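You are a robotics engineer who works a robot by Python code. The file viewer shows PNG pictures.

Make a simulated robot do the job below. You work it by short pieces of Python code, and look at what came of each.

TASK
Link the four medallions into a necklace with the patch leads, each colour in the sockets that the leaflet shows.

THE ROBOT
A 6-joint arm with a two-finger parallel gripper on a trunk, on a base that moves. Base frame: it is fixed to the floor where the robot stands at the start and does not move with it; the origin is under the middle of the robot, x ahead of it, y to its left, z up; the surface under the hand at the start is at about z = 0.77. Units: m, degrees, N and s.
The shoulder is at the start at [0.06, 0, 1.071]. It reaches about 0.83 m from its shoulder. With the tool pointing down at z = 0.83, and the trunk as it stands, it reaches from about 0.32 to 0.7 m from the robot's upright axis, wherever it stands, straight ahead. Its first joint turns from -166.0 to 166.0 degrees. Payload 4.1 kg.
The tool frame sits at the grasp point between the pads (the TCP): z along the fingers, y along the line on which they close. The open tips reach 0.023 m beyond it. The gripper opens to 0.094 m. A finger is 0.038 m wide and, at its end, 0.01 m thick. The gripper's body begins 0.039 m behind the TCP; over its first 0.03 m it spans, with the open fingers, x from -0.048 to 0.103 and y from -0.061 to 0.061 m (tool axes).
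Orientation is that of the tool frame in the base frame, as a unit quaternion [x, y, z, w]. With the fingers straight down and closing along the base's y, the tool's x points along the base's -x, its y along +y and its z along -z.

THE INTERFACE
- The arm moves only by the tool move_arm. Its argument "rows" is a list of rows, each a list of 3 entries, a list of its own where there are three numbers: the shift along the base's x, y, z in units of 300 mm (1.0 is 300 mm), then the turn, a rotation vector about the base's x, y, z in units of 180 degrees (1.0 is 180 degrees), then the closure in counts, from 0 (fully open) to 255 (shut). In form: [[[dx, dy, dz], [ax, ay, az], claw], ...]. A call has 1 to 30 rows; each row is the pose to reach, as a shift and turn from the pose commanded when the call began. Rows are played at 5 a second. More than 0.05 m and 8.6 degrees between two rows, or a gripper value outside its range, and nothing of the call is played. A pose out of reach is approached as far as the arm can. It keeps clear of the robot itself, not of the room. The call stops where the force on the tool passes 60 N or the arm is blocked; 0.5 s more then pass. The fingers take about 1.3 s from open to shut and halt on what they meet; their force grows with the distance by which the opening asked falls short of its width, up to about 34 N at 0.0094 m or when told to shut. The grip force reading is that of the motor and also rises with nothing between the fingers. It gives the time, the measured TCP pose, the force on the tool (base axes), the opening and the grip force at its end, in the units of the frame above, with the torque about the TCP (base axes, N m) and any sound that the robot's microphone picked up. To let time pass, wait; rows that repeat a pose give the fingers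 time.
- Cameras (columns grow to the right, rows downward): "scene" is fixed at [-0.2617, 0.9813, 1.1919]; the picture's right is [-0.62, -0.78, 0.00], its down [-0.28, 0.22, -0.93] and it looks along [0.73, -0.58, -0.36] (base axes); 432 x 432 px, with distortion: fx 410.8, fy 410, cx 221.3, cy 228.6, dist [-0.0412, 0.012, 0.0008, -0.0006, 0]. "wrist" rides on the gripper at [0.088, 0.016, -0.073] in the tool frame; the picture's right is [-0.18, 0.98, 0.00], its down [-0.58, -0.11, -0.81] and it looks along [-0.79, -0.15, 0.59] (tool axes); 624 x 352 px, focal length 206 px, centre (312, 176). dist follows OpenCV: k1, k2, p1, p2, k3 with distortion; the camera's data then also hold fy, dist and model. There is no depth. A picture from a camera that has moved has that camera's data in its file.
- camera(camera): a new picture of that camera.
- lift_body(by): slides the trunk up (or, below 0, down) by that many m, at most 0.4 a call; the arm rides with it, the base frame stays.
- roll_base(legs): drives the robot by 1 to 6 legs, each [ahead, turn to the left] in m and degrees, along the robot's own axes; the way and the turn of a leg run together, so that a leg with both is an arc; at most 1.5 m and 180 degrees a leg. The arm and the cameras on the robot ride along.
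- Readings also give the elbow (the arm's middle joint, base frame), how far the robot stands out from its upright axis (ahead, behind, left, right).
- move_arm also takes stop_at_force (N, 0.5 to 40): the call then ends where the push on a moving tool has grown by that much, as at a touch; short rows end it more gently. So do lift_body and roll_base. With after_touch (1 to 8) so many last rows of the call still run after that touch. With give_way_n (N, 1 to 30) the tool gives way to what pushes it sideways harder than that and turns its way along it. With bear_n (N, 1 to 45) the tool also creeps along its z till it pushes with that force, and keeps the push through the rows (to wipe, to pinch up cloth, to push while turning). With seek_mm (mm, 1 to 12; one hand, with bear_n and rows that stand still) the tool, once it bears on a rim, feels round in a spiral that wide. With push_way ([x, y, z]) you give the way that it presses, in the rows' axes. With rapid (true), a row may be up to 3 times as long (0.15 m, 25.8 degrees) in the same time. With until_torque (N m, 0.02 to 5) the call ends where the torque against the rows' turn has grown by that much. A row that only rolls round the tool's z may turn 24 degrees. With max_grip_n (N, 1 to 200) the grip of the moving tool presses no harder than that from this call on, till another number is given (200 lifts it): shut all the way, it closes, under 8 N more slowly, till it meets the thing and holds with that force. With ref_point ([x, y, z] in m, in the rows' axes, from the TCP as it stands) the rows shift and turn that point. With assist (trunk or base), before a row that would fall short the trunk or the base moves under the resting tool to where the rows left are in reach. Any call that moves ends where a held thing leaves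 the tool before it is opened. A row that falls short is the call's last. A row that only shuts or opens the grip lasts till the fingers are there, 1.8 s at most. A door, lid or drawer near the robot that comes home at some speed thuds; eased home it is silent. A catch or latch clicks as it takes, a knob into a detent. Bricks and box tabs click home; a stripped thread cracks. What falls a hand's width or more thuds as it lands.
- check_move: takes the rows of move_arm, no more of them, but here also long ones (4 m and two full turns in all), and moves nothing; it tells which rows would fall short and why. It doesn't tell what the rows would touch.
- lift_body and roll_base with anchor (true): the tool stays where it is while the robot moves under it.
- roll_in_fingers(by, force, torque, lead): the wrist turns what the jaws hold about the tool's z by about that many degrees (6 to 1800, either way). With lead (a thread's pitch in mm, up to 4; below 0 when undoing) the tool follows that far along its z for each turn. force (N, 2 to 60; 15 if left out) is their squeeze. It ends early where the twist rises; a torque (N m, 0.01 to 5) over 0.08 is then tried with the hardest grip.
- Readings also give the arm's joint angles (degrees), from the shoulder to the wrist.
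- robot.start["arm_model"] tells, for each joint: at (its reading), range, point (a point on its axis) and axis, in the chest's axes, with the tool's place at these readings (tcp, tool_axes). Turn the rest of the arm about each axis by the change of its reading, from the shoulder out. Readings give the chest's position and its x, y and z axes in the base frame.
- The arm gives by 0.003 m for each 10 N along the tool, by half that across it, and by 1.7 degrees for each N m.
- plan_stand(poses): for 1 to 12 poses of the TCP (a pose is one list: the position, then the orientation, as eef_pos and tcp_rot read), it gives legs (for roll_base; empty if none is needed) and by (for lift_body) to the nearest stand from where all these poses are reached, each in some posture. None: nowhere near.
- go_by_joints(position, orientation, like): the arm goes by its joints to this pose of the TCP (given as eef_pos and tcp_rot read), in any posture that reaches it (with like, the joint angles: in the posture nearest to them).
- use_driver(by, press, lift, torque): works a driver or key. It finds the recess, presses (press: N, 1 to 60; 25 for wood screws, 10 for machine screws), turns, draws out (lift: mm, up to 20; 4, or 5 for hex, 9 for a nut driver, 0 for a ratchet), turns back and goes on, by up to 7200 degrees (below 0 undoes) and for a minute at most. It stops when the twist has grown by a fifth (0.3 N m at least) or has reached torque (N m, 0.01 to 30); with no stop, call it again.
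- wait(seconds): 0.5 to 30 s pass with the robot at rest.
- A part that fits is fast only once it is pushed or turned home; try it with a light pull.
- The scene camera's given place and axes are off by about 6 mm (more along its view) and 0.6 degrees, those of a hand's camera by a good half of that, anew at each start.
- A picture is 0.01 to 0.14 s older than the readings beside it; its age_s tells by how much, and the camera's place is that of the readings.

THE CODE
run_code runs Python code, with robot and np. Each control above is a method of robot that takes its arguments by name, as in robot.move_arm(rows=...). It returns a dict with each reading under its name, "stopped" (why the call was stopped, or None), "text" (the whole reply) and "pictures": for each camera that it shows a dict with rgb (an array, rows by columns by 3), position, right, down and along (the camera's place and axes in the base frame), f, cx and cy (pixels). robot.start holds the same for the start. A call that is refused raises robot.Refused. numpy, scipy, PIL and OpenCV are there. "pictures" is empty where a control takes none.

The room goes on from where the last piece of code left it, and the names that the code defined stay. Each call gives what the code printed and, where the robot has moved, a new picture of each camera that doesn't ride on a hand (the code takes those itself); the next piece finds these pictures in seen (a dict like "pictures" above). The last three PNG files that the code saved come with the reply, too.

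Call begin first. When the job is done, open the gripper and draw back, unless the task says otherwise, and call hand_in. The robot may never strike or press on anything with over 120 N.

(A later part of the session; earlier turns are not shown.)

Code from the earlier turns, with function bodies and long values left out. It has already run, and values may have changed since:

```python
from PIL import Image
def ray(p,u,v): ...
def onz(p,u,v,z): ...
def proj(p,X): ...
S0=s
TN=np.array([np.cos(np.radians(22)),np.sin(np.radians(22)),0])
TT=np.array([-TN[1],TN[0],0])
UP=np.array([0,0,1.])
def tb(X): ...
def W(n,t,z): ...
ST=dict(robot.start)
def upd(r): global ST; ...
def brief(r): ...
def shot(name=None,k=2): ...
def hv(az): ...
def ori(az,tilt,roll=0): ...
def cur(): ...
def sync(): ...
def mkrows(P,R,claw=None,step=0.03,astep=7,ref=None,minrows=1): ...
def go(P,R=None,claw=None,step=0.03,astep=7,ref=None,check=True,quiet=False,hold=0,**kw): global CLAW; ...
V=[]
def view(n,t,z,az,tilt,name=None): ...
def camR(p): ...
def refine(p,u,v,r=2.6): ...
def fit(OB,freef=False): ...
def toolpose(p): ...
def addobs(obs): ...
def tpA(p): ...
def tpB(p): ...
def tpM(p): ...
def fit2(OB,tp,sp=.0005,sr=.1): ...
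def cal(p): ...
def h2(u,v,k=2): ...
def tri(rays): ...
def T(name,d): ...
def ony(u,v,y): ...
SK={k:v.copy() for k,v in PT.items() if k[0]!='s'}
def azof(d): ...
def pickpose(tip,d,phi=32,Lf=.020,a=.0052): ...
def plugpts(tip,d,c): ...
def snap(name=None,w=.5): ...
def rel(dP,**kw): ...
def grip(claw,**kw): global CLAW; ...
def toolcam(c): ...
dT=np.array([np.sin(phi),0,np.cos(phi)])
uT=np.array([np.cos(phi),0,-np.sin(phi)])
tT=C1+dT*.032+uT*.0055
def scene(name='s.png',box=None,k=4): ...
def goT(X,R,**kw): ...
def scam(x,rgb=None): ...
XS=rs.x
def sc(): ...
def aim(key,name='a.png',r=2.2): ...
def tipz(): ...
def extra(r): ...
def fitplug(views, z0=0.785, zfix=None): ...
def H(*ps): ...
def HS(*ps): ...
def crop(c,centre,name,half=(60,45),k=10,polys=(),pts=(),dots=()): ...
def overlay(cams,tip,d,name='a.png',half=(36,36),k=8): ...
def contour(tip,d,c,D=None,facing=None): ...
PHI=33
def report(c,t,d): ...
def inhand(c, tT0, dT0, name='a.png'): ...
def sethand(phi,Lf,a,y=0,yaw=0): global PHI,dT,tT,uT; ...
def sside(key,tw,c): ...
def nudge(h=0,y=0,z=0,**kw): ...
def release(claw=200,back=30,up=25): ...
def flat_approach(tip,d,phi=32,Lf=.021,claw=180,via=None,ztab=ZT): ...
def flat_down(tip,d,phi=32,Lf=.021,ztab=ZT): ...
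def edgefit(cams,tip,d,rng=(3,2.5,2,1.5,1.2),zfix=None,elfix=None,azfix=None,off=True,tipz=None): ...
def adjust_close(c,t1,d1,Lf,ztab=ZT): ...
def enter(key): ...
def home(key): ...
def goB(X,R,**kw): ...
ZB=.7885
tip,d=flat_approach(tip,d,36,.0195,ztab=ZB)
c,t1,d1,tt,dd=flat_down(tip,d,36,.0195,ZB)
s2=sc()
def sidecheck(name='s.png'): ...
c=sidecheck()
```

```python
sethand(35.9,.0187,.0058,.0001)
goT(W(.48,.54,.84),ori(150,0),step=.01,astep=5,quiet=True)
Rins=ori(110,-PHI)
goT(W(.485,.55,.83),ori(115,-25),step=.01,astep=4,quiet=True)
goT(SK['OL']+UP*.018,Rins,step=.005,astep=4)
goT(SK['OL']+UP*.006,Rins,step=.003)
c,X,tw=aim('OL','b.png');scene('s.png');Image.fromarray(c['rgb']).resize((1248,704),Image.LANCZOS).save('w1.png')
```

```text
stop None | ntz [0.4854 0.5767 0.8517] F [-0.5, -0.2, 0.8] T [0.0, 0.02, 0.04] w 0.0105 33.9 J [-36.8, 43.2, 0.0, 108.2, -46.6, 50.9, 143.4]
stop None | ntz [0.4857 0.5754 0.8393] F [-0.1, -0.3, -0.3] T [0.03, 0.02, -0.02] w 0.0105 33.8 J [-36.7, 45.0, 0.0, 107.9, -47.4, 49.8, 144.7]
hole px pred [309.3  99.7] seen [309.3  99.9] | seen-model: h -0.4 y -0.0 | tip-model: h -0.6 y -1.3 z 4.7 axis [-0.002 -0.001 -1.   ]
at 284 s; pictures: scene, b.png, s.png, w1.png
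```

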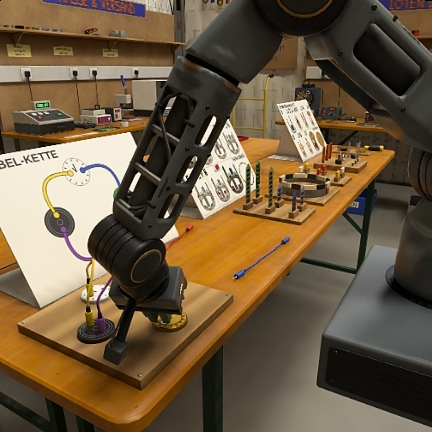

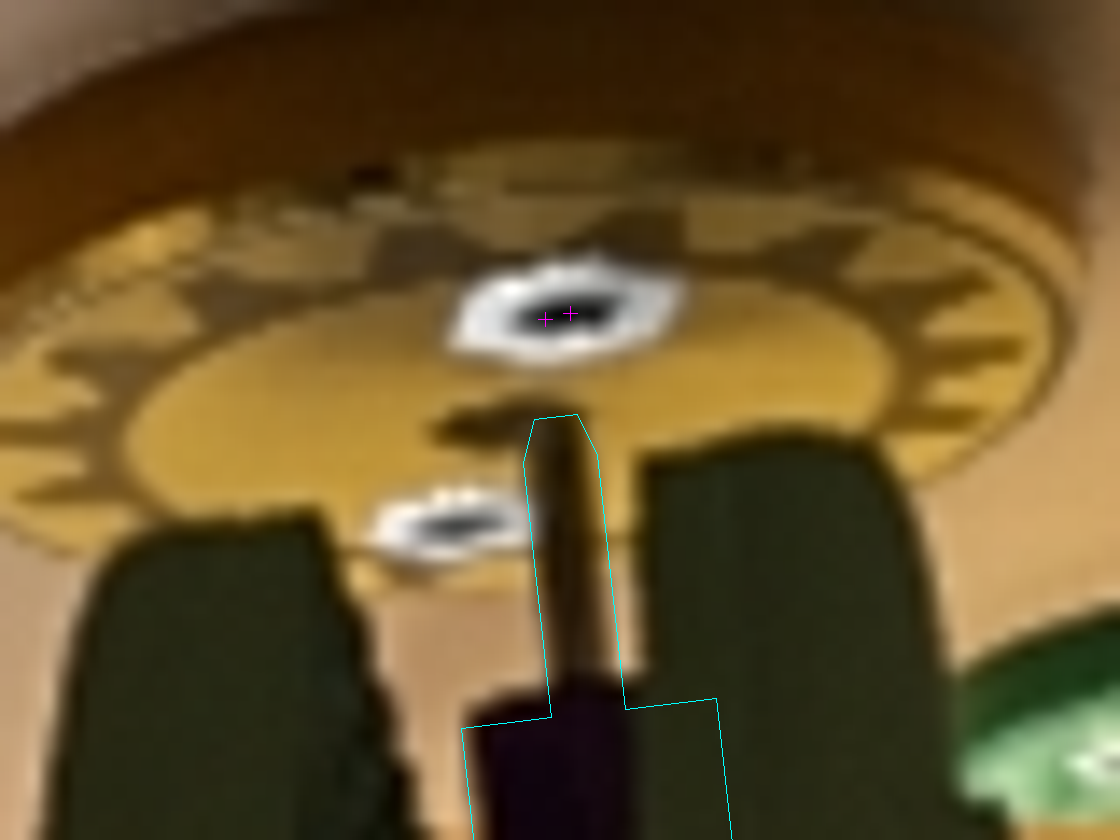

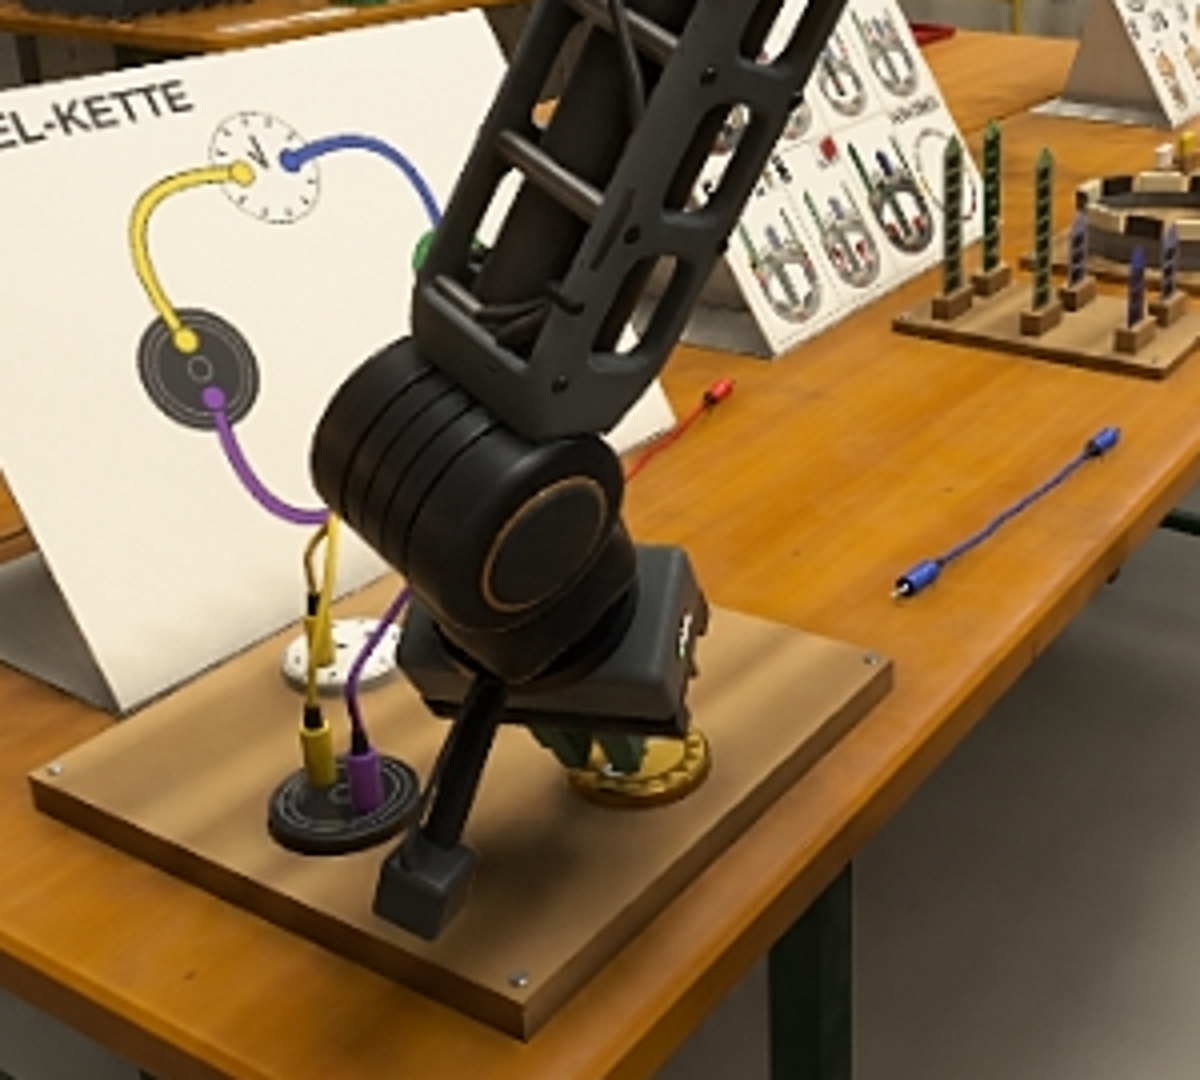

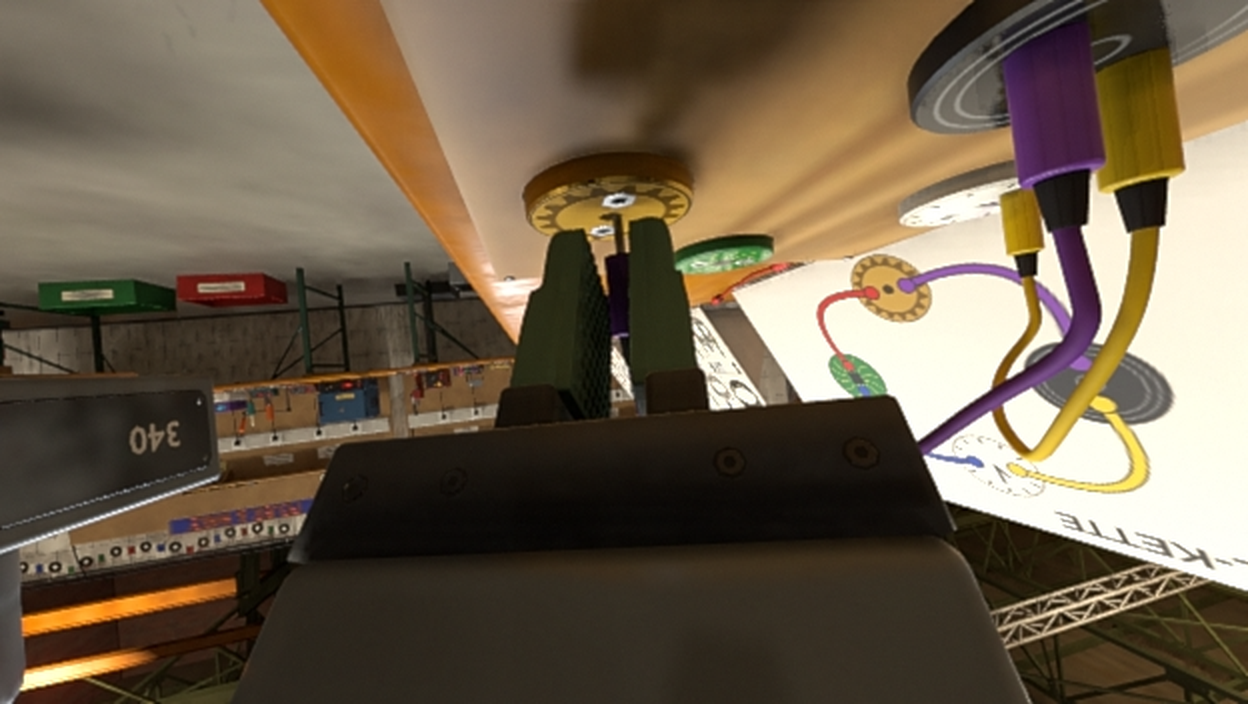

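```python
def servo(key,tol=.6,n=4):
    for i in range(n):
        c,X,tw=aim(key,'a.png')
        h=c['R']@uT;y=c['R'][:,1]
        # sideways error along the line of sight is taken from the picture, the depth from the map
        eh=(SK[key]-tw)@h*1e3
        o=c['position'];k=((tw-o)@h)/((X-o)@h);ey=((o+(X-o)*((SK[key]-o)@h)/((X-o)@h))-tw)@y*1e3
        print('  err h %.1f y %.1f'%(eh,ey))
        if abs(ey)<tol and abs(eh)<tol*1.5:break
        nudge(eh*.6,ey*.6,-.2,hold=2,quiet=True)
servo('OL')
z=enter('OL')
if z<-.0028: home('OL')
```

```text
hole px pred [309.3  99.7] seen [308.8  99.8] | seen-model: h -0.1 y -0.3 | tip-model: h -0.6 y -1.3 z 4.7 axis [-0.002 -0.001 -1.   ]
  err h 0.6 y 1.0
hole px pred [308.  101.9] seen [307.5 101.7] | seen-model: h 0.5 y -0.2 | tip-model: h -0.4 y -0.3 z 3.4 axis [-0.003 -0.001 -1.   ]
  err h 0.4 y 0.0
stop stopped in row 11: the force on the tool changed by as much as was asked; the commanded pose now lies on the row's line, as far along as the tool got | ntz [0.4855 0.5775 0.83  ] F [0.5, -0.1, -0.3] T [0.02, 0.01, -0.02] w 0.0105 33.6 J [-36.8, 46.5, 0.0, 106.9, -47.4, 49.6, 145.5]
   > stopped in row 11: the force on the tool changed by as much as was asked; the commanded pose now lies on the row's line, as far along as the tool got
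tip z -0.00568734284933059
hole px pred [310.6 115.2] seen [309.2 116.4] | seen-model: h -2.2 y -1.3 | tip-model: h 0.3 y -0.9 z -5.2 axis [-0.002 -0.    -1.   ]
stop None | ntz [0.4856 0.5774 0.8302] F [-1.0, -0.1, -0.3] T [-0.02, 0.01, -0.01] w 0.0105 33.9 J [-36.8, 46.5, 0.0, 106.9, -47.4, 49.6, 145.5]
stop None | ntz [0.4851 0.5779 0.8215] F [-2.0, -0.7, 9.2] T [-0.18, -0.11, -0.05] w 0.0105 34.0 J [-37.0, 48.2, 0.0, 106.1, -48.2, 49.4, 146.7]
   > heard: snap
tip z -0.014011288953819645
hole px pred [312.1 129. ] seen [312.  129.5] | seen-model: h -1.2 y -0.2 | tip-model: h 0.9 y -0.8 z -14.3 axis [ 0.    -0.009 -1.   ]
stop None | ntz [0.4851 0.5779 0.8215] F [-1.9, -0.2, 10.1] T [-0.2, -0.09, 0.02] w 0.0105 34.4 J [-37.0, 48.2, 0.0, 106.1, -48.2, 49.5, 146.7]
   > mean force: [-1.35, -0.74, 9.84]
at 293 s; pictures: scene, a.png, b.png, s.png
```

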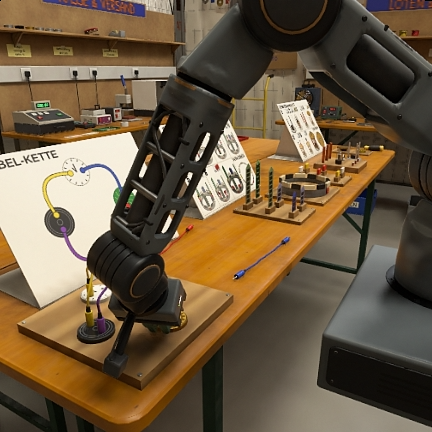

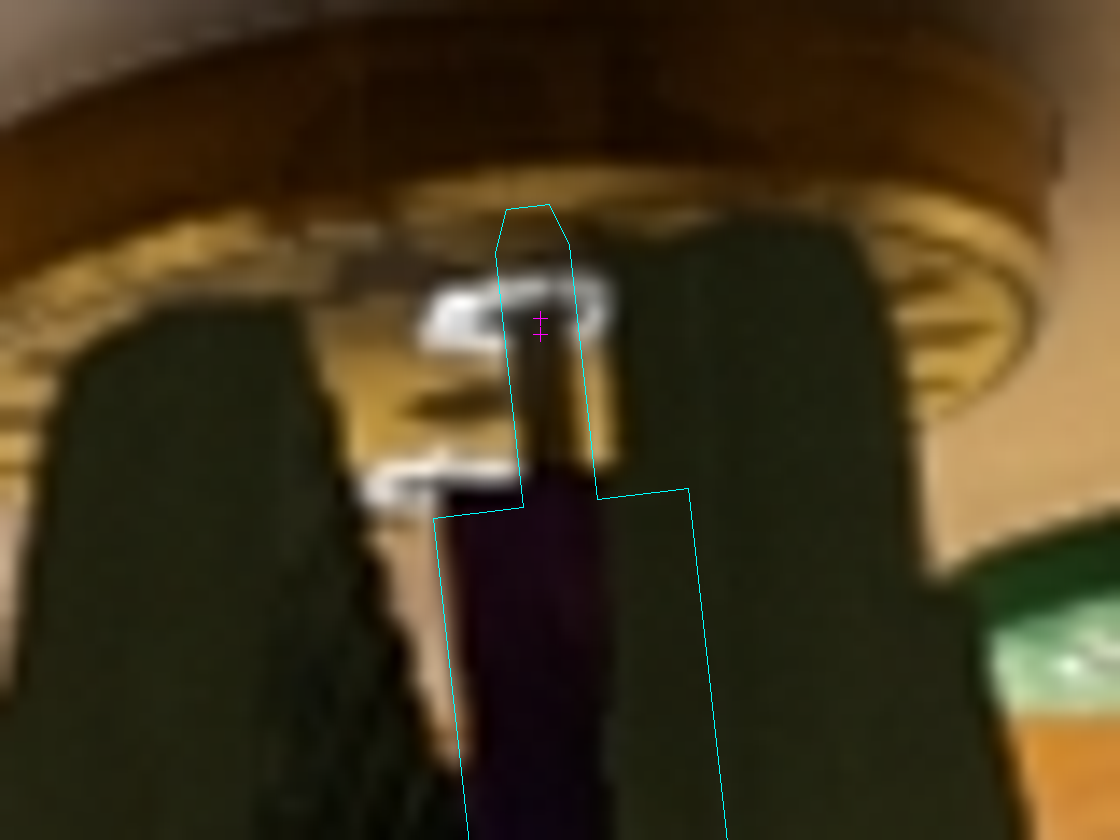

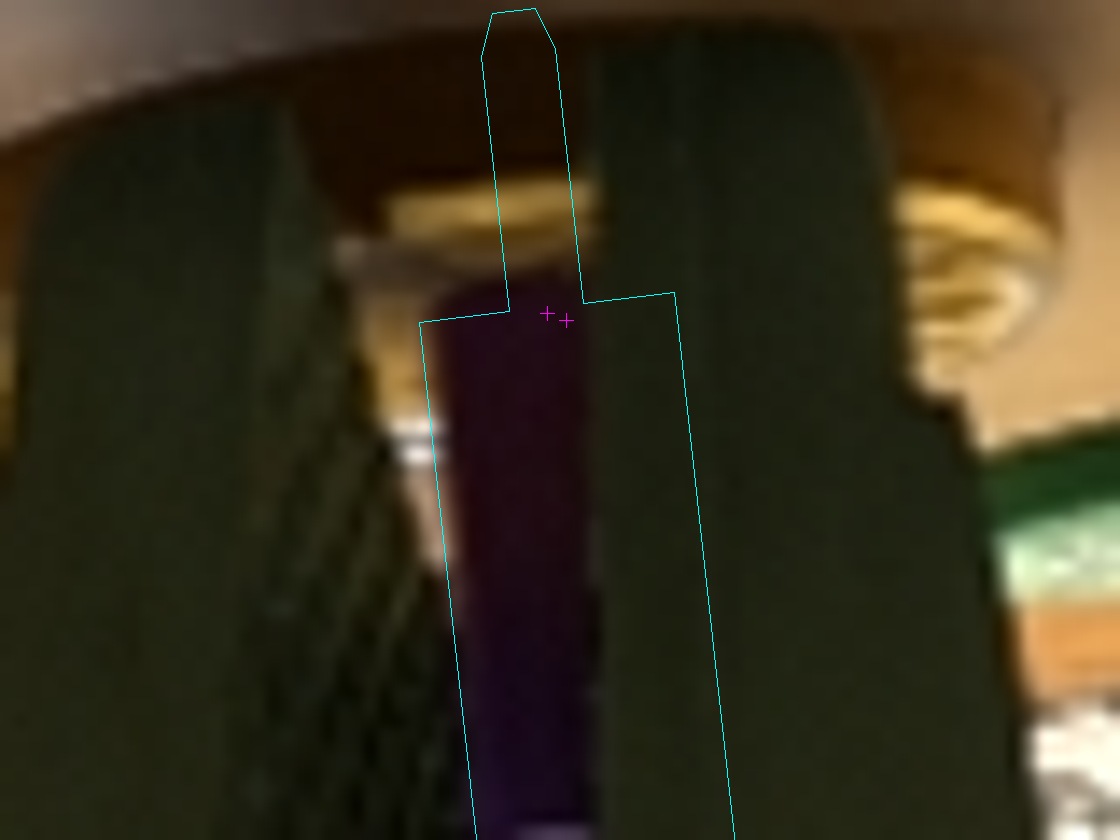

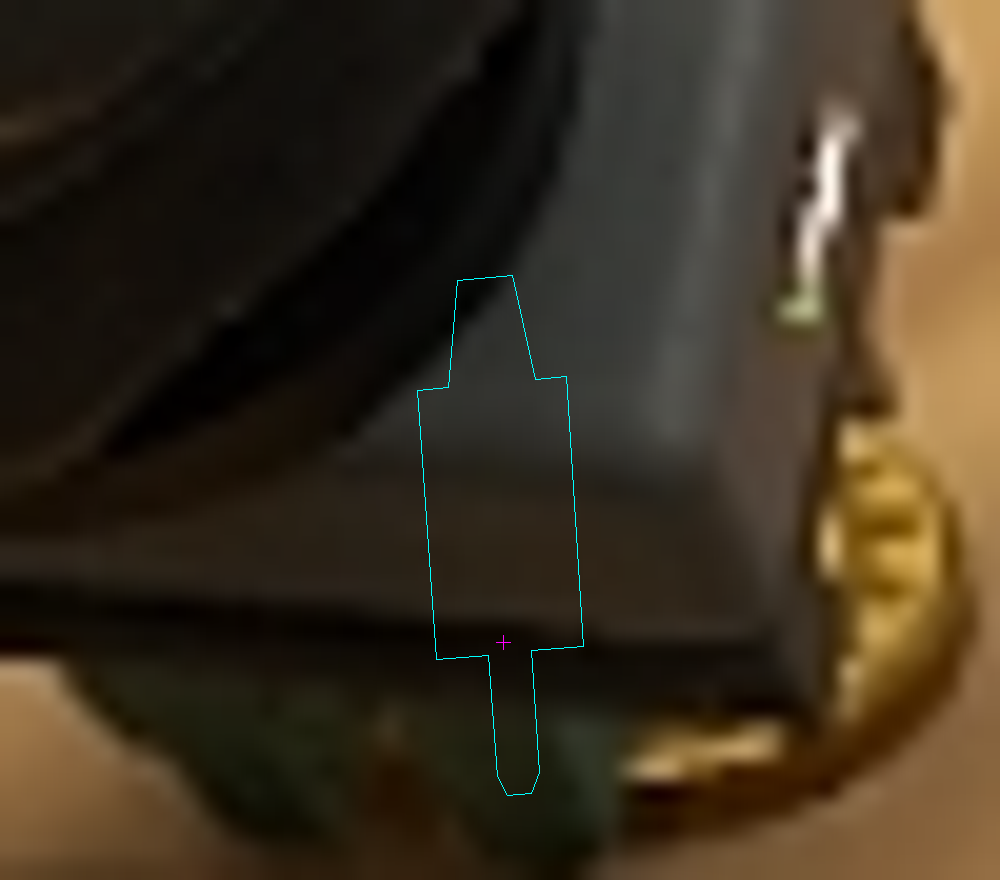

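```python
release(200,back=30,up=20)
rel(UP*.03-TN*.035+TT*.005,step=.008,quiet=True)
scene('s1.png')
rel(UP*.08,quiet=True)
go(W(.50,.48,.98),ori(150,10),quiet=True)
scene('s2.png')
```

```text
[0.4, -0.43, 0.36] -0.01394143415143334
stop None | ntz [0.4852 0.5771 0.822 ] F [0.0, 0.0, 0.2] T [0.04, 0.0, 0.0] w 0.0207 0.0 J [-36.9, 47.9, 0.0, 106.4, -48.1, 49.1, 146.6]
stop None | ntz [0.4836 0.5857 0.8287] F [-0.4, -0.3, 0.3] T [0.01, -0.02, -0.02] w 0.0207 0.1 J [-38.0, 47.2, 0.0, 106.1, -46.8, 50.2, 145.9]
stop None | ntz [0.4761 0.6056 0.8423] F [-0.5, -1.4, 0.2] T [0.03, 0.01, 0.0] w 0.0207 0.1 J [-40.6, 46.1, 0.0, 104.8, -43.8, 52.7, 144.9]
at 302 s; pictures: scene, s1.png, s2.png
```

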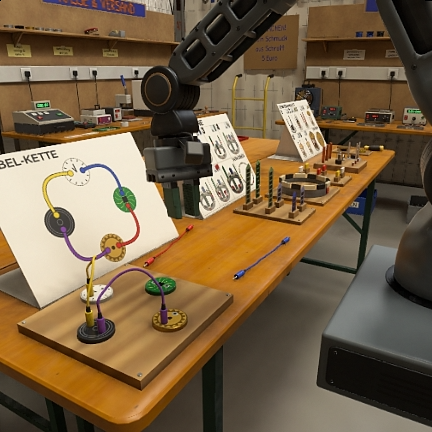

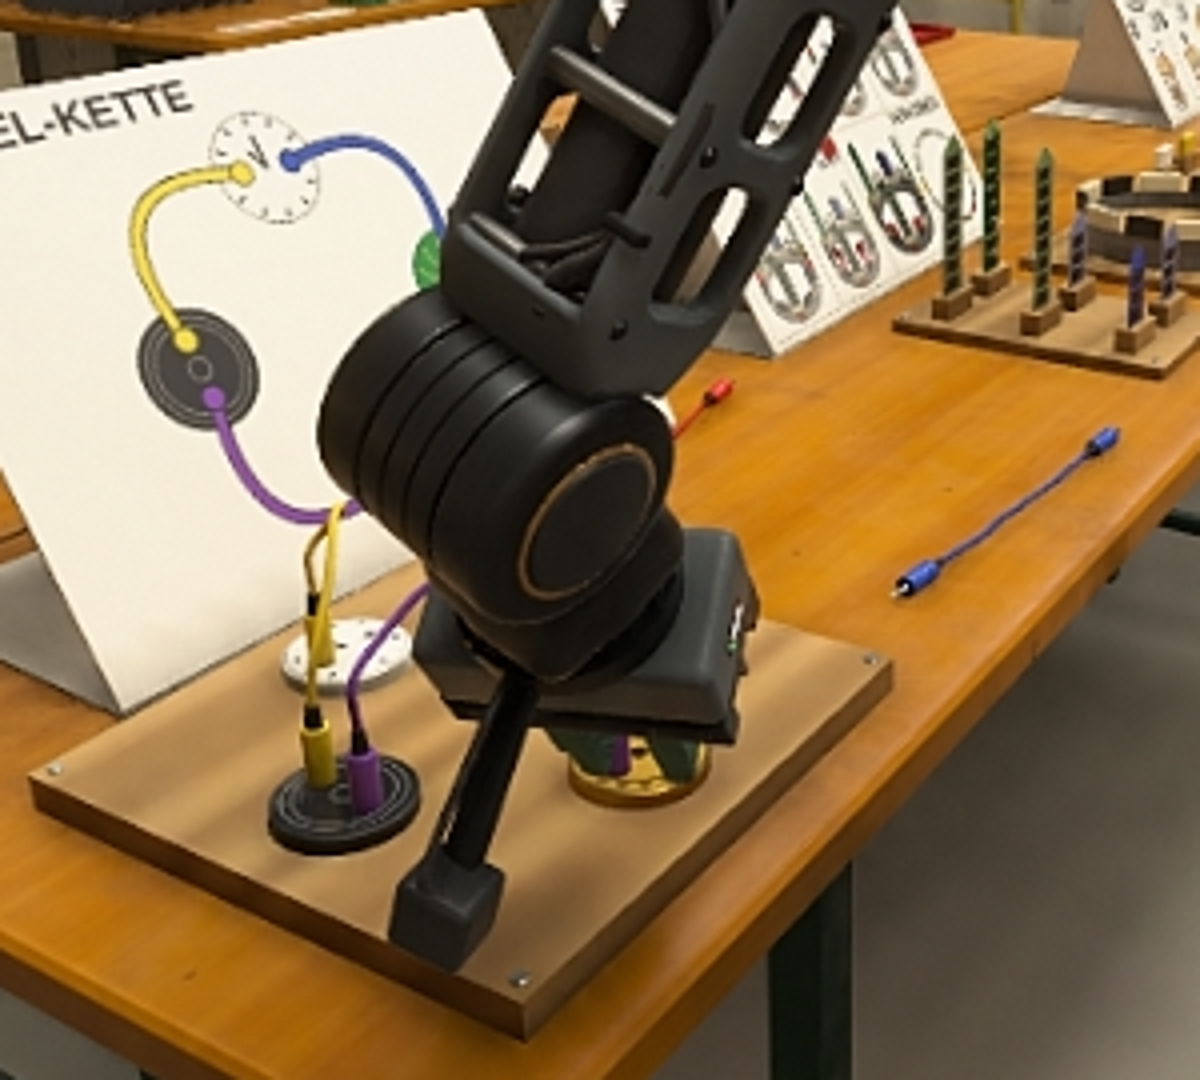

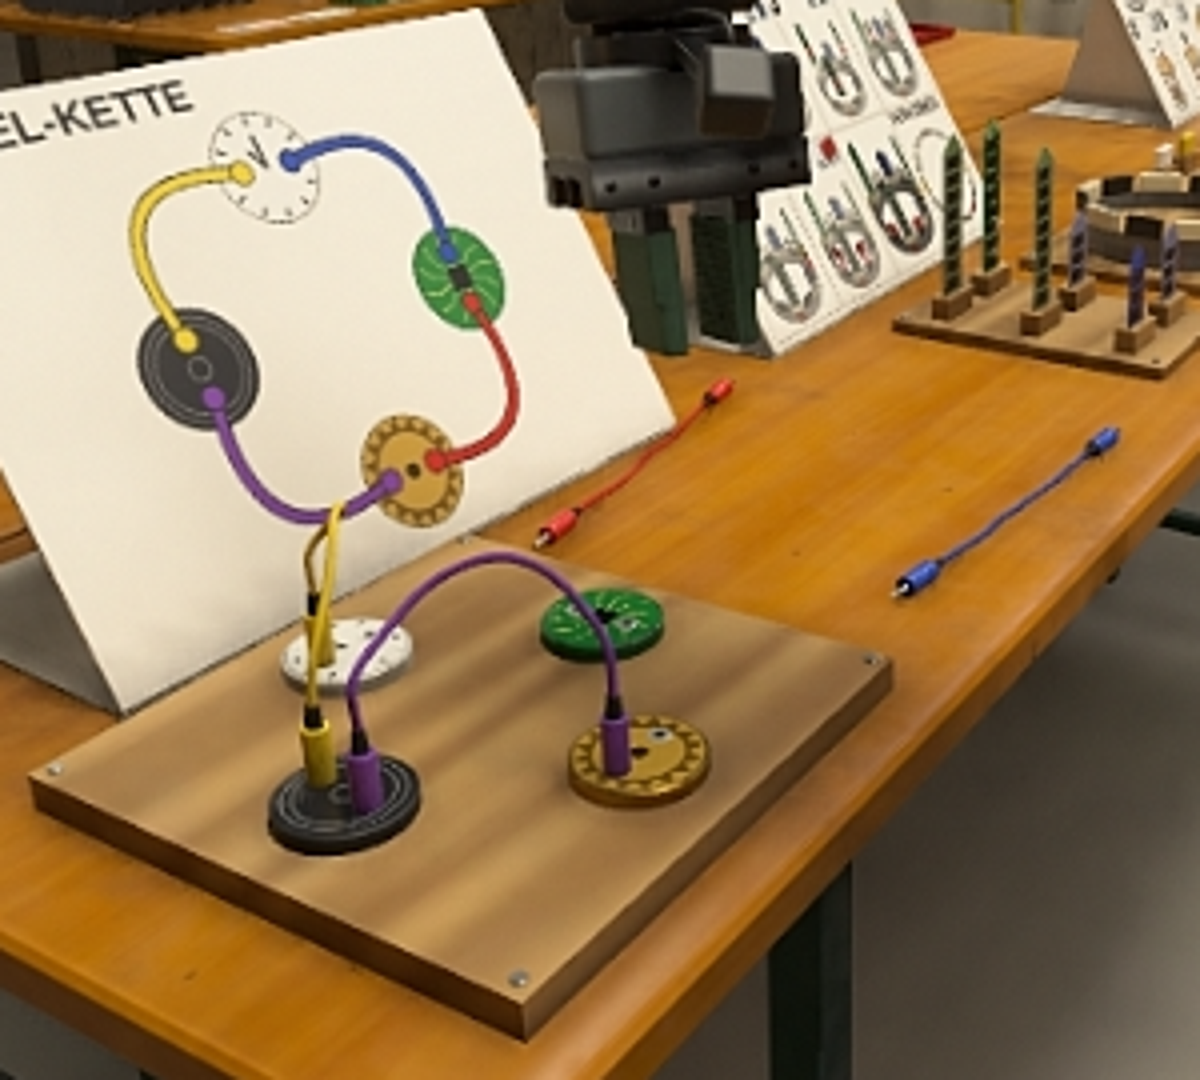

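```python
S1=scam(XS,S0['rgb'])
def T2(name,d,sp=None):
    rays=[ray(cal(V[i]),*h2(*uv)) for i,uv in d.items()]+([ray(S1,*h2(*sp,3))] if sp else [])
    X,e=tri(rays);print(name,tb(X).round(4),e);return X
g=T2('gold drawing',{2:(249,386),5:(1007,458),10:(984,543),26:(400,437)} if False else {2:(249,386),5:(1007,458),10:(984,543)},(339,743))
A=W(.7257,.1855,.7705);B=W(.7429,.6101,.7705)
nrm=np.cross(B-A,g-A);nrm/=np.linalg.norm(nrm);print('normal',tb(nrm),'lean',np.degrees(np.arcsin(abs(nrm[2]))))
o,dd_=ray(S1,*h2(390,396,3));print('top right',tb(o+dd_*((A-o)@nrm)/(dd_@nrm)))
if nrm@TN>0:nrm=-nrm
def handpts(w=.02):
    Q=[]
    for x in(-.019,.019):
        for y in(-1,1):Q+=[(x,y*(w/2+.01),.023),(x,y*(w/2+.016),-.03)]
    for x in(-.032,.032):
        for y in(-.061,.061):Q+=[(x,y,-.039),(x,y,-.095)]
    for y in(-.022,.022):Q+=[(-.048,y,-.039),(-.048,y,-.095)]
    for x in(.075,.115):
        for y in(0,.034):Q+=[(x,y,-.058),(x,y,-.10)]
    return np.array(Q)
def leafclear(P,R,w=.02):
    Q=P+handpts(w)@R.T;wc=P+R@np.array([0,0,-.177])
    return round(((Q-A)@nrm).min()*1e3,1),round(((wc-A)@nrm-.07)*1e3,1)
sethand(32,.021,.0058)
for az in(270,280,290):R=ori(az,-32);print('WR',az,leafclear(SK['WR']-UP*.014-R@tT,R))
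rt=W(.6832,.381,.7762);rd=hv(99.9)
print('red lean',leafclear(*pickpose(rt,rd)))
for roll in(0,8,-8):
    R=ori(100,0,roll);print('red upright',roll,leafclear(rt-rd*.027-R@np.array([0,0,.018]),R))
```

```text
gold drawing [0.7527 0.3981 0.8139] [np.float64(0.7), np.float64(0.9), np.float64(0.2), np.float64(0.6)]
normal [ 0.91991718 -0.03726466 -0.39033796] lean 22.97553002579157
top right [0.84160047 0.21457434 1.04086926]
WR 270 (np.float64(38.8), np.float64(75.5))
WR 280 (np.float64(28.9), np.float64(57.0))
WR 290 (np.float64(21.0), np.float64(39.2))
red lean (np.float64(-18.0), np.float64(-13.5))
red upright 0 (np.float64(4.4), np.float64(49.5))
red upright 8 (np.float64(-5.7), np.float64(24.3))
red upright -8 (np.float64(15.2), np.float64(73.1))
at 302 s; pictures: none, as the robot has not moved
```

```python
go(W(.52,.33,.98),ori(140,15))
r_=upd(robot.lift_body(by=-.18,anchor=True));print(r_['text']);sync()
```

```text
stop None | ntz [0.5214 0.3297 0.982 ] F [0.2, 0.1, 0.0] T [0.0, 0.0, 0.01] w 0.0207 0.0 J [14.0, 28.1, 0.0, 99.5, 7.1, 66.0, 21.9]
clock: 307.0
eef_pos: [0.3595, 0.501, 0.9825]
tcp_rot: [0.153, 0.98, 0.022, -0.128]
wrist_force: [0.3, -0.8, 0.6]
torque: [0.0, 0.0, 0.02]
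width: 0.0207
gripper_force: 0.2
joint angles: [14.0, 17.8, 0.0, 82.9, 6.6, 92.7, 25.1]
elbow: [0.0671, 0.4382, 1.1824]
trunk travel left (down, up): [-0.321, 0.269]
robot x, y, heading: [-0.119, 0.3987, 21.9]
stands out: [0.566, 0.255, 0.301, 0.268]
chest position: [-0.1167, 0.4014, 0.8934]
chest axes: [[0.9287, 0.3708, 0.0], [-0.3708, 0.9287, 0.0], [0.0, 0.0, 1.0]]
at 307 s; pictures: scene
```

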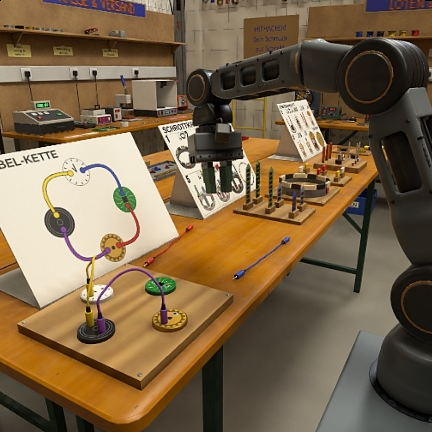

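```python
tip,d=fitplug([(cal(V[14]),H((380,98),(369,133),(347,199),(341,221)),1)],z0=.776,zfix=.77625)
go(W(.50,.31,.90),ori(115,30),quiet=True)
tip,d=flat_approach(tip,d,30.5,.0207)
c,t1,d1,tt,dd=flat_down(tip,d,30.5,.0207)
```

```text
tip [0.482  0.3361 0.7758] az 87.5 el -0.9 mid [0.4808 0.3091 0.7762] boot [0.4798 0.2861 0.7766] rms 0.53
stop None | ntz [0.4803 0.2921 0.8217] F [-0.1, -0.6, -0.3] T [0.0, 0.01, 0.01] w 0.0275 0.0 J [36.3, 33.8, 0.0, 102.7, 45.2, 87.3, 34.8]
tip [0.4827 0.3352 0.7762] az 85.7 el -0.0 mid [0.4807 0.3083 0.7763] boot [0.4789 0.2853 0.7763] rms 0.18 [-0.  0.]
stop stopped in row 9: the force on the tool changed by as much as was asked; the commanded pose now lies on the row's line, as far along as the tool got | ntz [0.4792 0.29   0.7974] F [-0.5, -1.0, -0.2] T [0.0, 0.0, 0.03] w 0.0275 0.1 J [37.1, 36.6, 0.0, 103.6, 46.6, 85.0, 32.7]
C1 z 0.7695 [0.22, -0.48, 0.67]
tip [0.4827 0.3355 0.7752] az 85.8 el 0.0 mid [0.4808 0.3086 0.7752] boot [0.4791 0.2857 0.7752] rms 0.23 [-0. -0.]
tip in tool [ 4.   0.1 50.6] phi 30.5 yaw -0.1 Lf 21.4 a 5.8 ygrip 0.2
at 316 s; pictures: scene, b.png, w1.png, a.png
```

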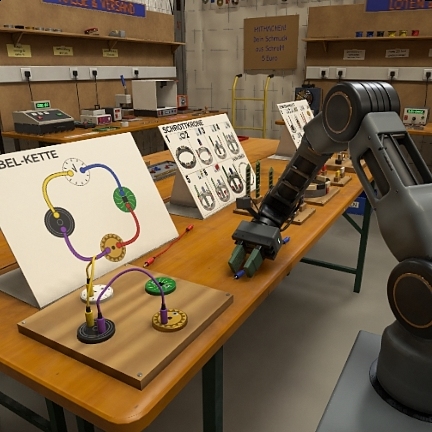

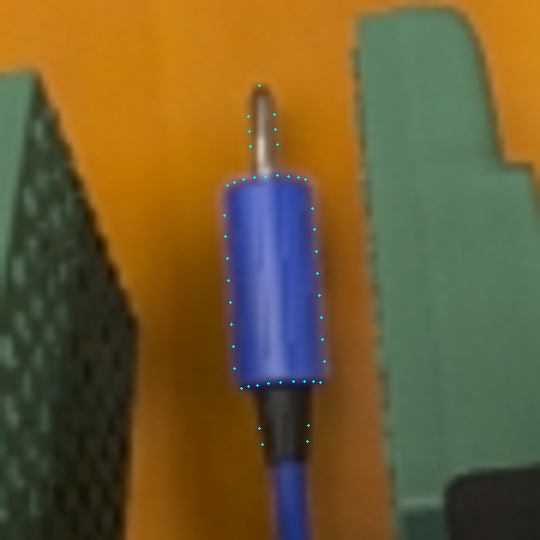

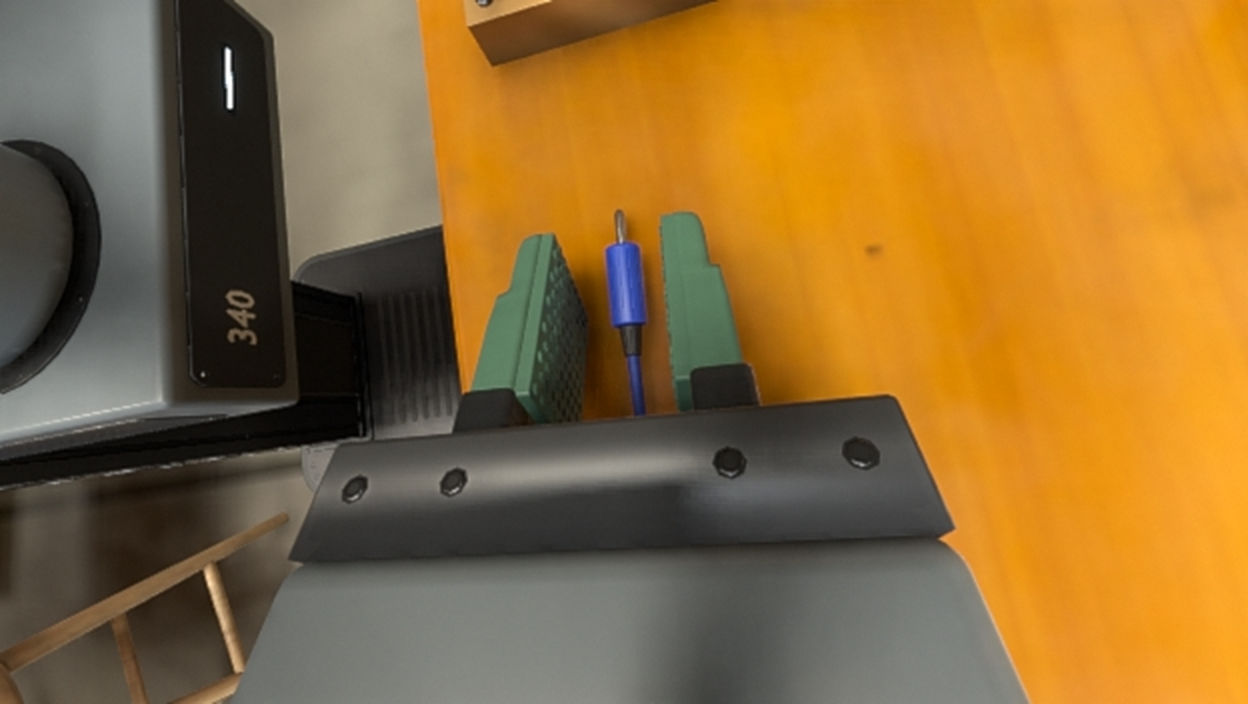

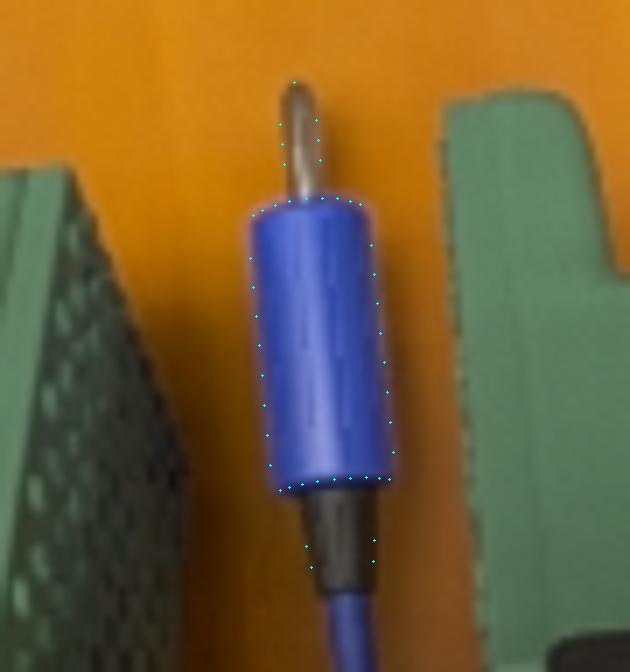

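```python
rel(UP*.0004+d1*.0004,hold=1);grip(255)
sethand(30.5,.0210,.0056,.0001)
rel(UP*.02,step=.005)
c=snap();inhand(c,tT,dT)
goT(W(.53,.31,.83),ori(100,20),step=.012,astep=4,quiet=True)
goT(W(.61,.30,.835),ori(130,-15),step=.01,astep=4)
scene('s1.png',(100,130,400,400))
goT(W(.57,.35,.835),ori(160,-PHI),step=.008,astep=4)
scene('s2.png',(100,130,400,400))
```

```text
stop None | ntz [0.4792 0.29   0.7974] F [-0.7, 0.3, 1.0] T [0.01, -0.01, 0.01] w 0.0275 0.2 J [37.0, 36.5, 0.0, 103.6, 46.5, 84.9, 32.7]
stop None | ntz [0.4792 0.29   0.7975] F [0.8, 0.5, 0.7] T [0.03, -0.01, 0.03] w 0.0105 34.5 J [37.0, 36.5, 0.0, 103.6, 46.5, 84.9, 32.7]
stop None | ntz [0.4774 0.2913 0.818 ] F [0.3, 0.3, 0.2] T [-0.01, -0.04, -0.02] w 0.0105 34.4 J [37.0, 33.9, 0.0, 103.7, 46.5, 86.6, 34.6]
stop None | ntz [0.6032 0.3077 0.8842] F [0.8, 0.4, -0.1] T [-0.03, 0.02, 0.01] w 0.0105 33.6 J [8.6, 23.4, 0.0, 91.8, -12.1, 54.0, 47.4]
stop None | ntz [0.5472 0.3605 0.8782] F [0.3, 0.3, -1.0] T [-0.03, 0.01, -0.03] w 0.0105 34.1 J [4.0, 5.8, 0.0, 120.2, -18.9, 25.5, 31.1]
at 329 s; pictures: scene, a.png, s1.png, s2.png
```

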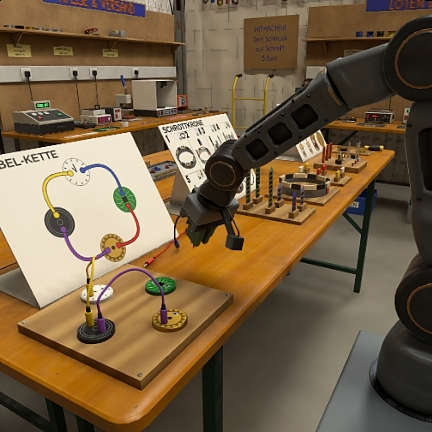

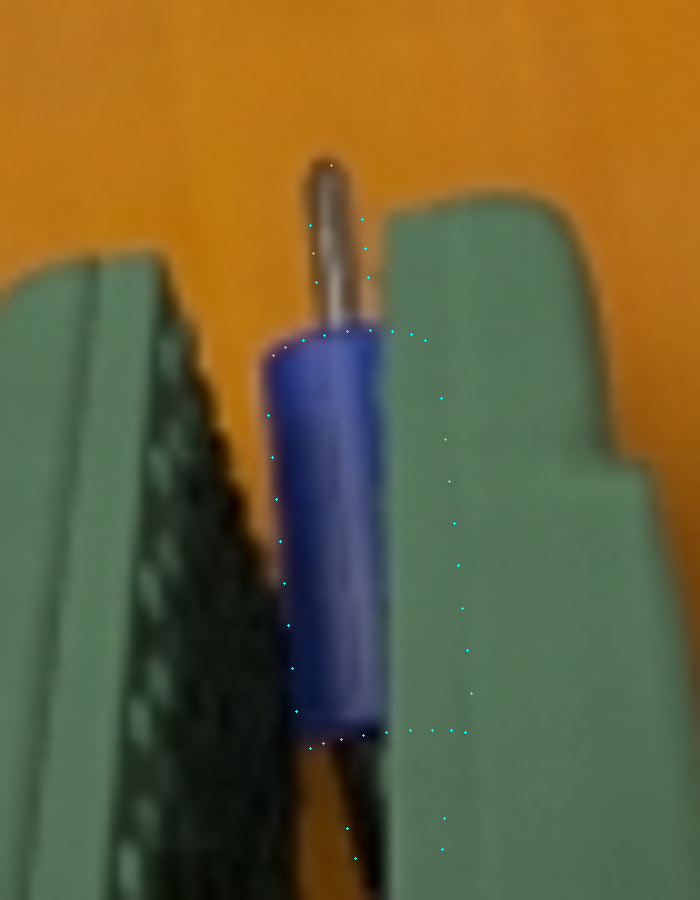

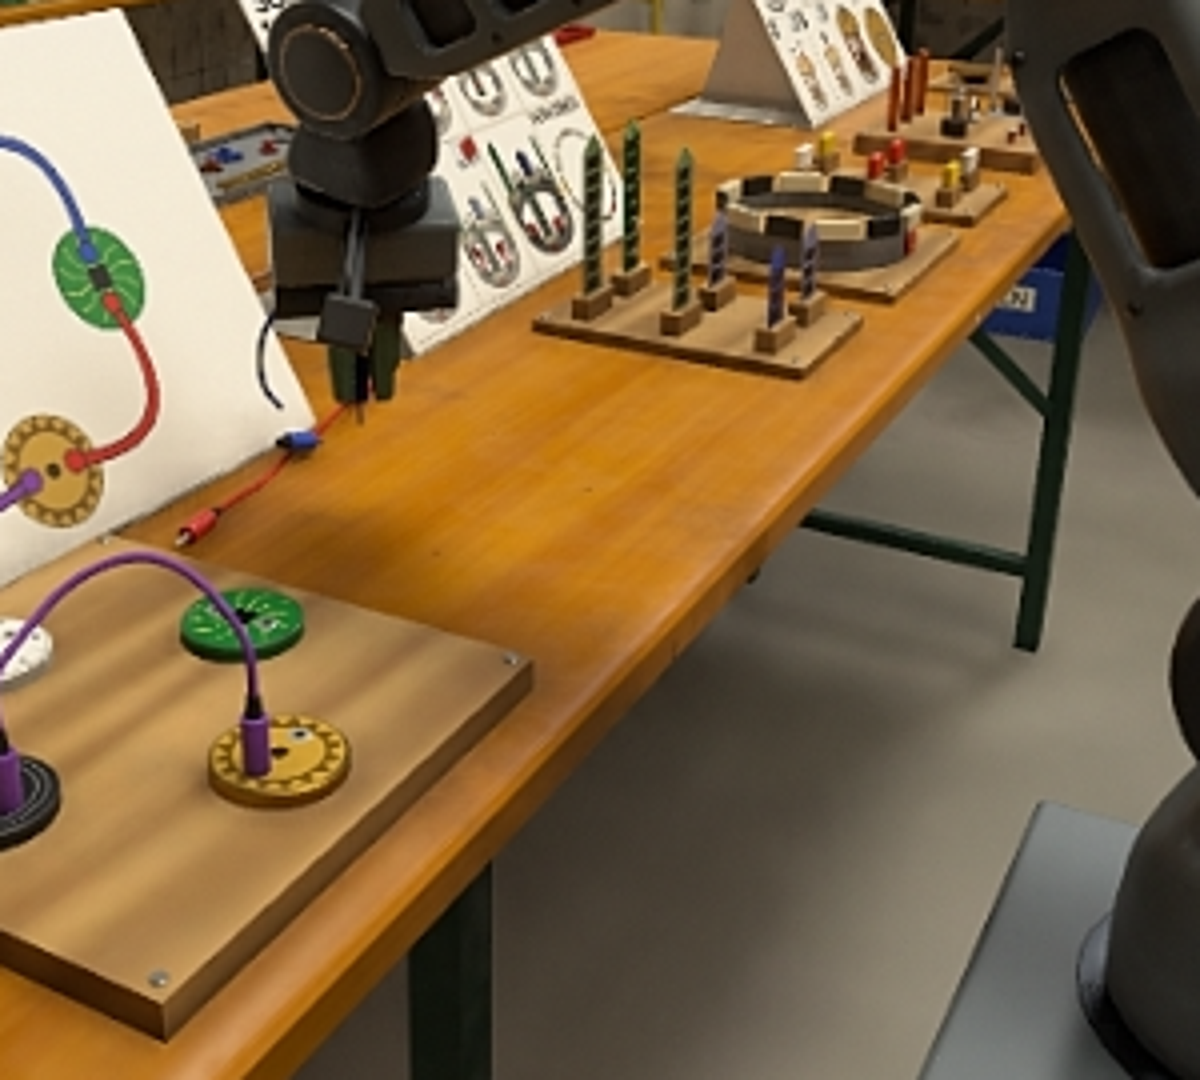

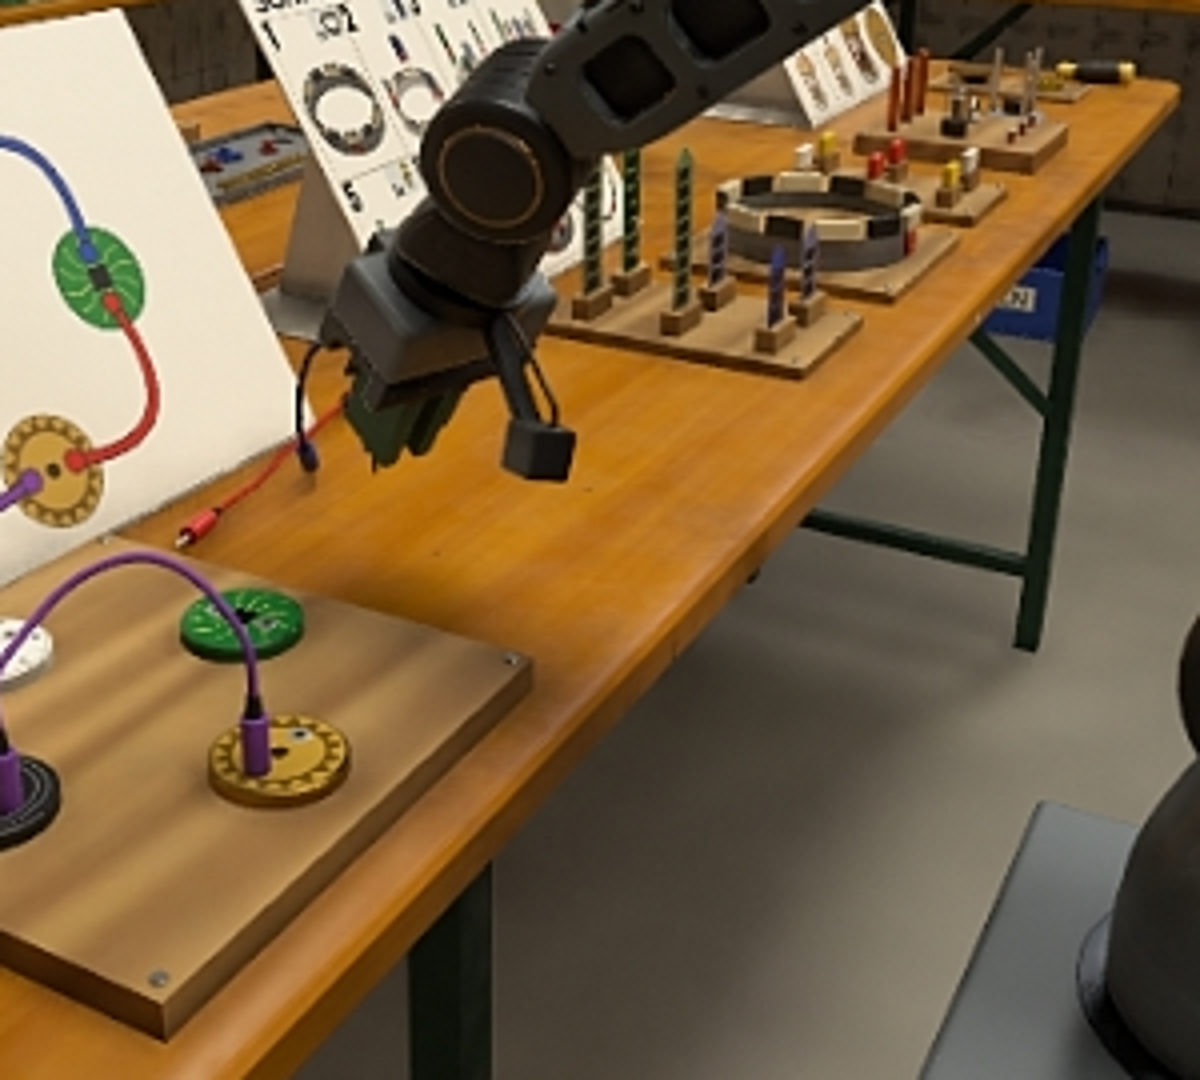

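```python
c=snap('w1.png');s2=sc()
Image.fromarray(s2['rgb'][200:280,130:230]).resize((1200,960),Image.BICUBIC).save('s.png')
```

```text
at 330 s; pictures: scene, w1.png, s.png
```

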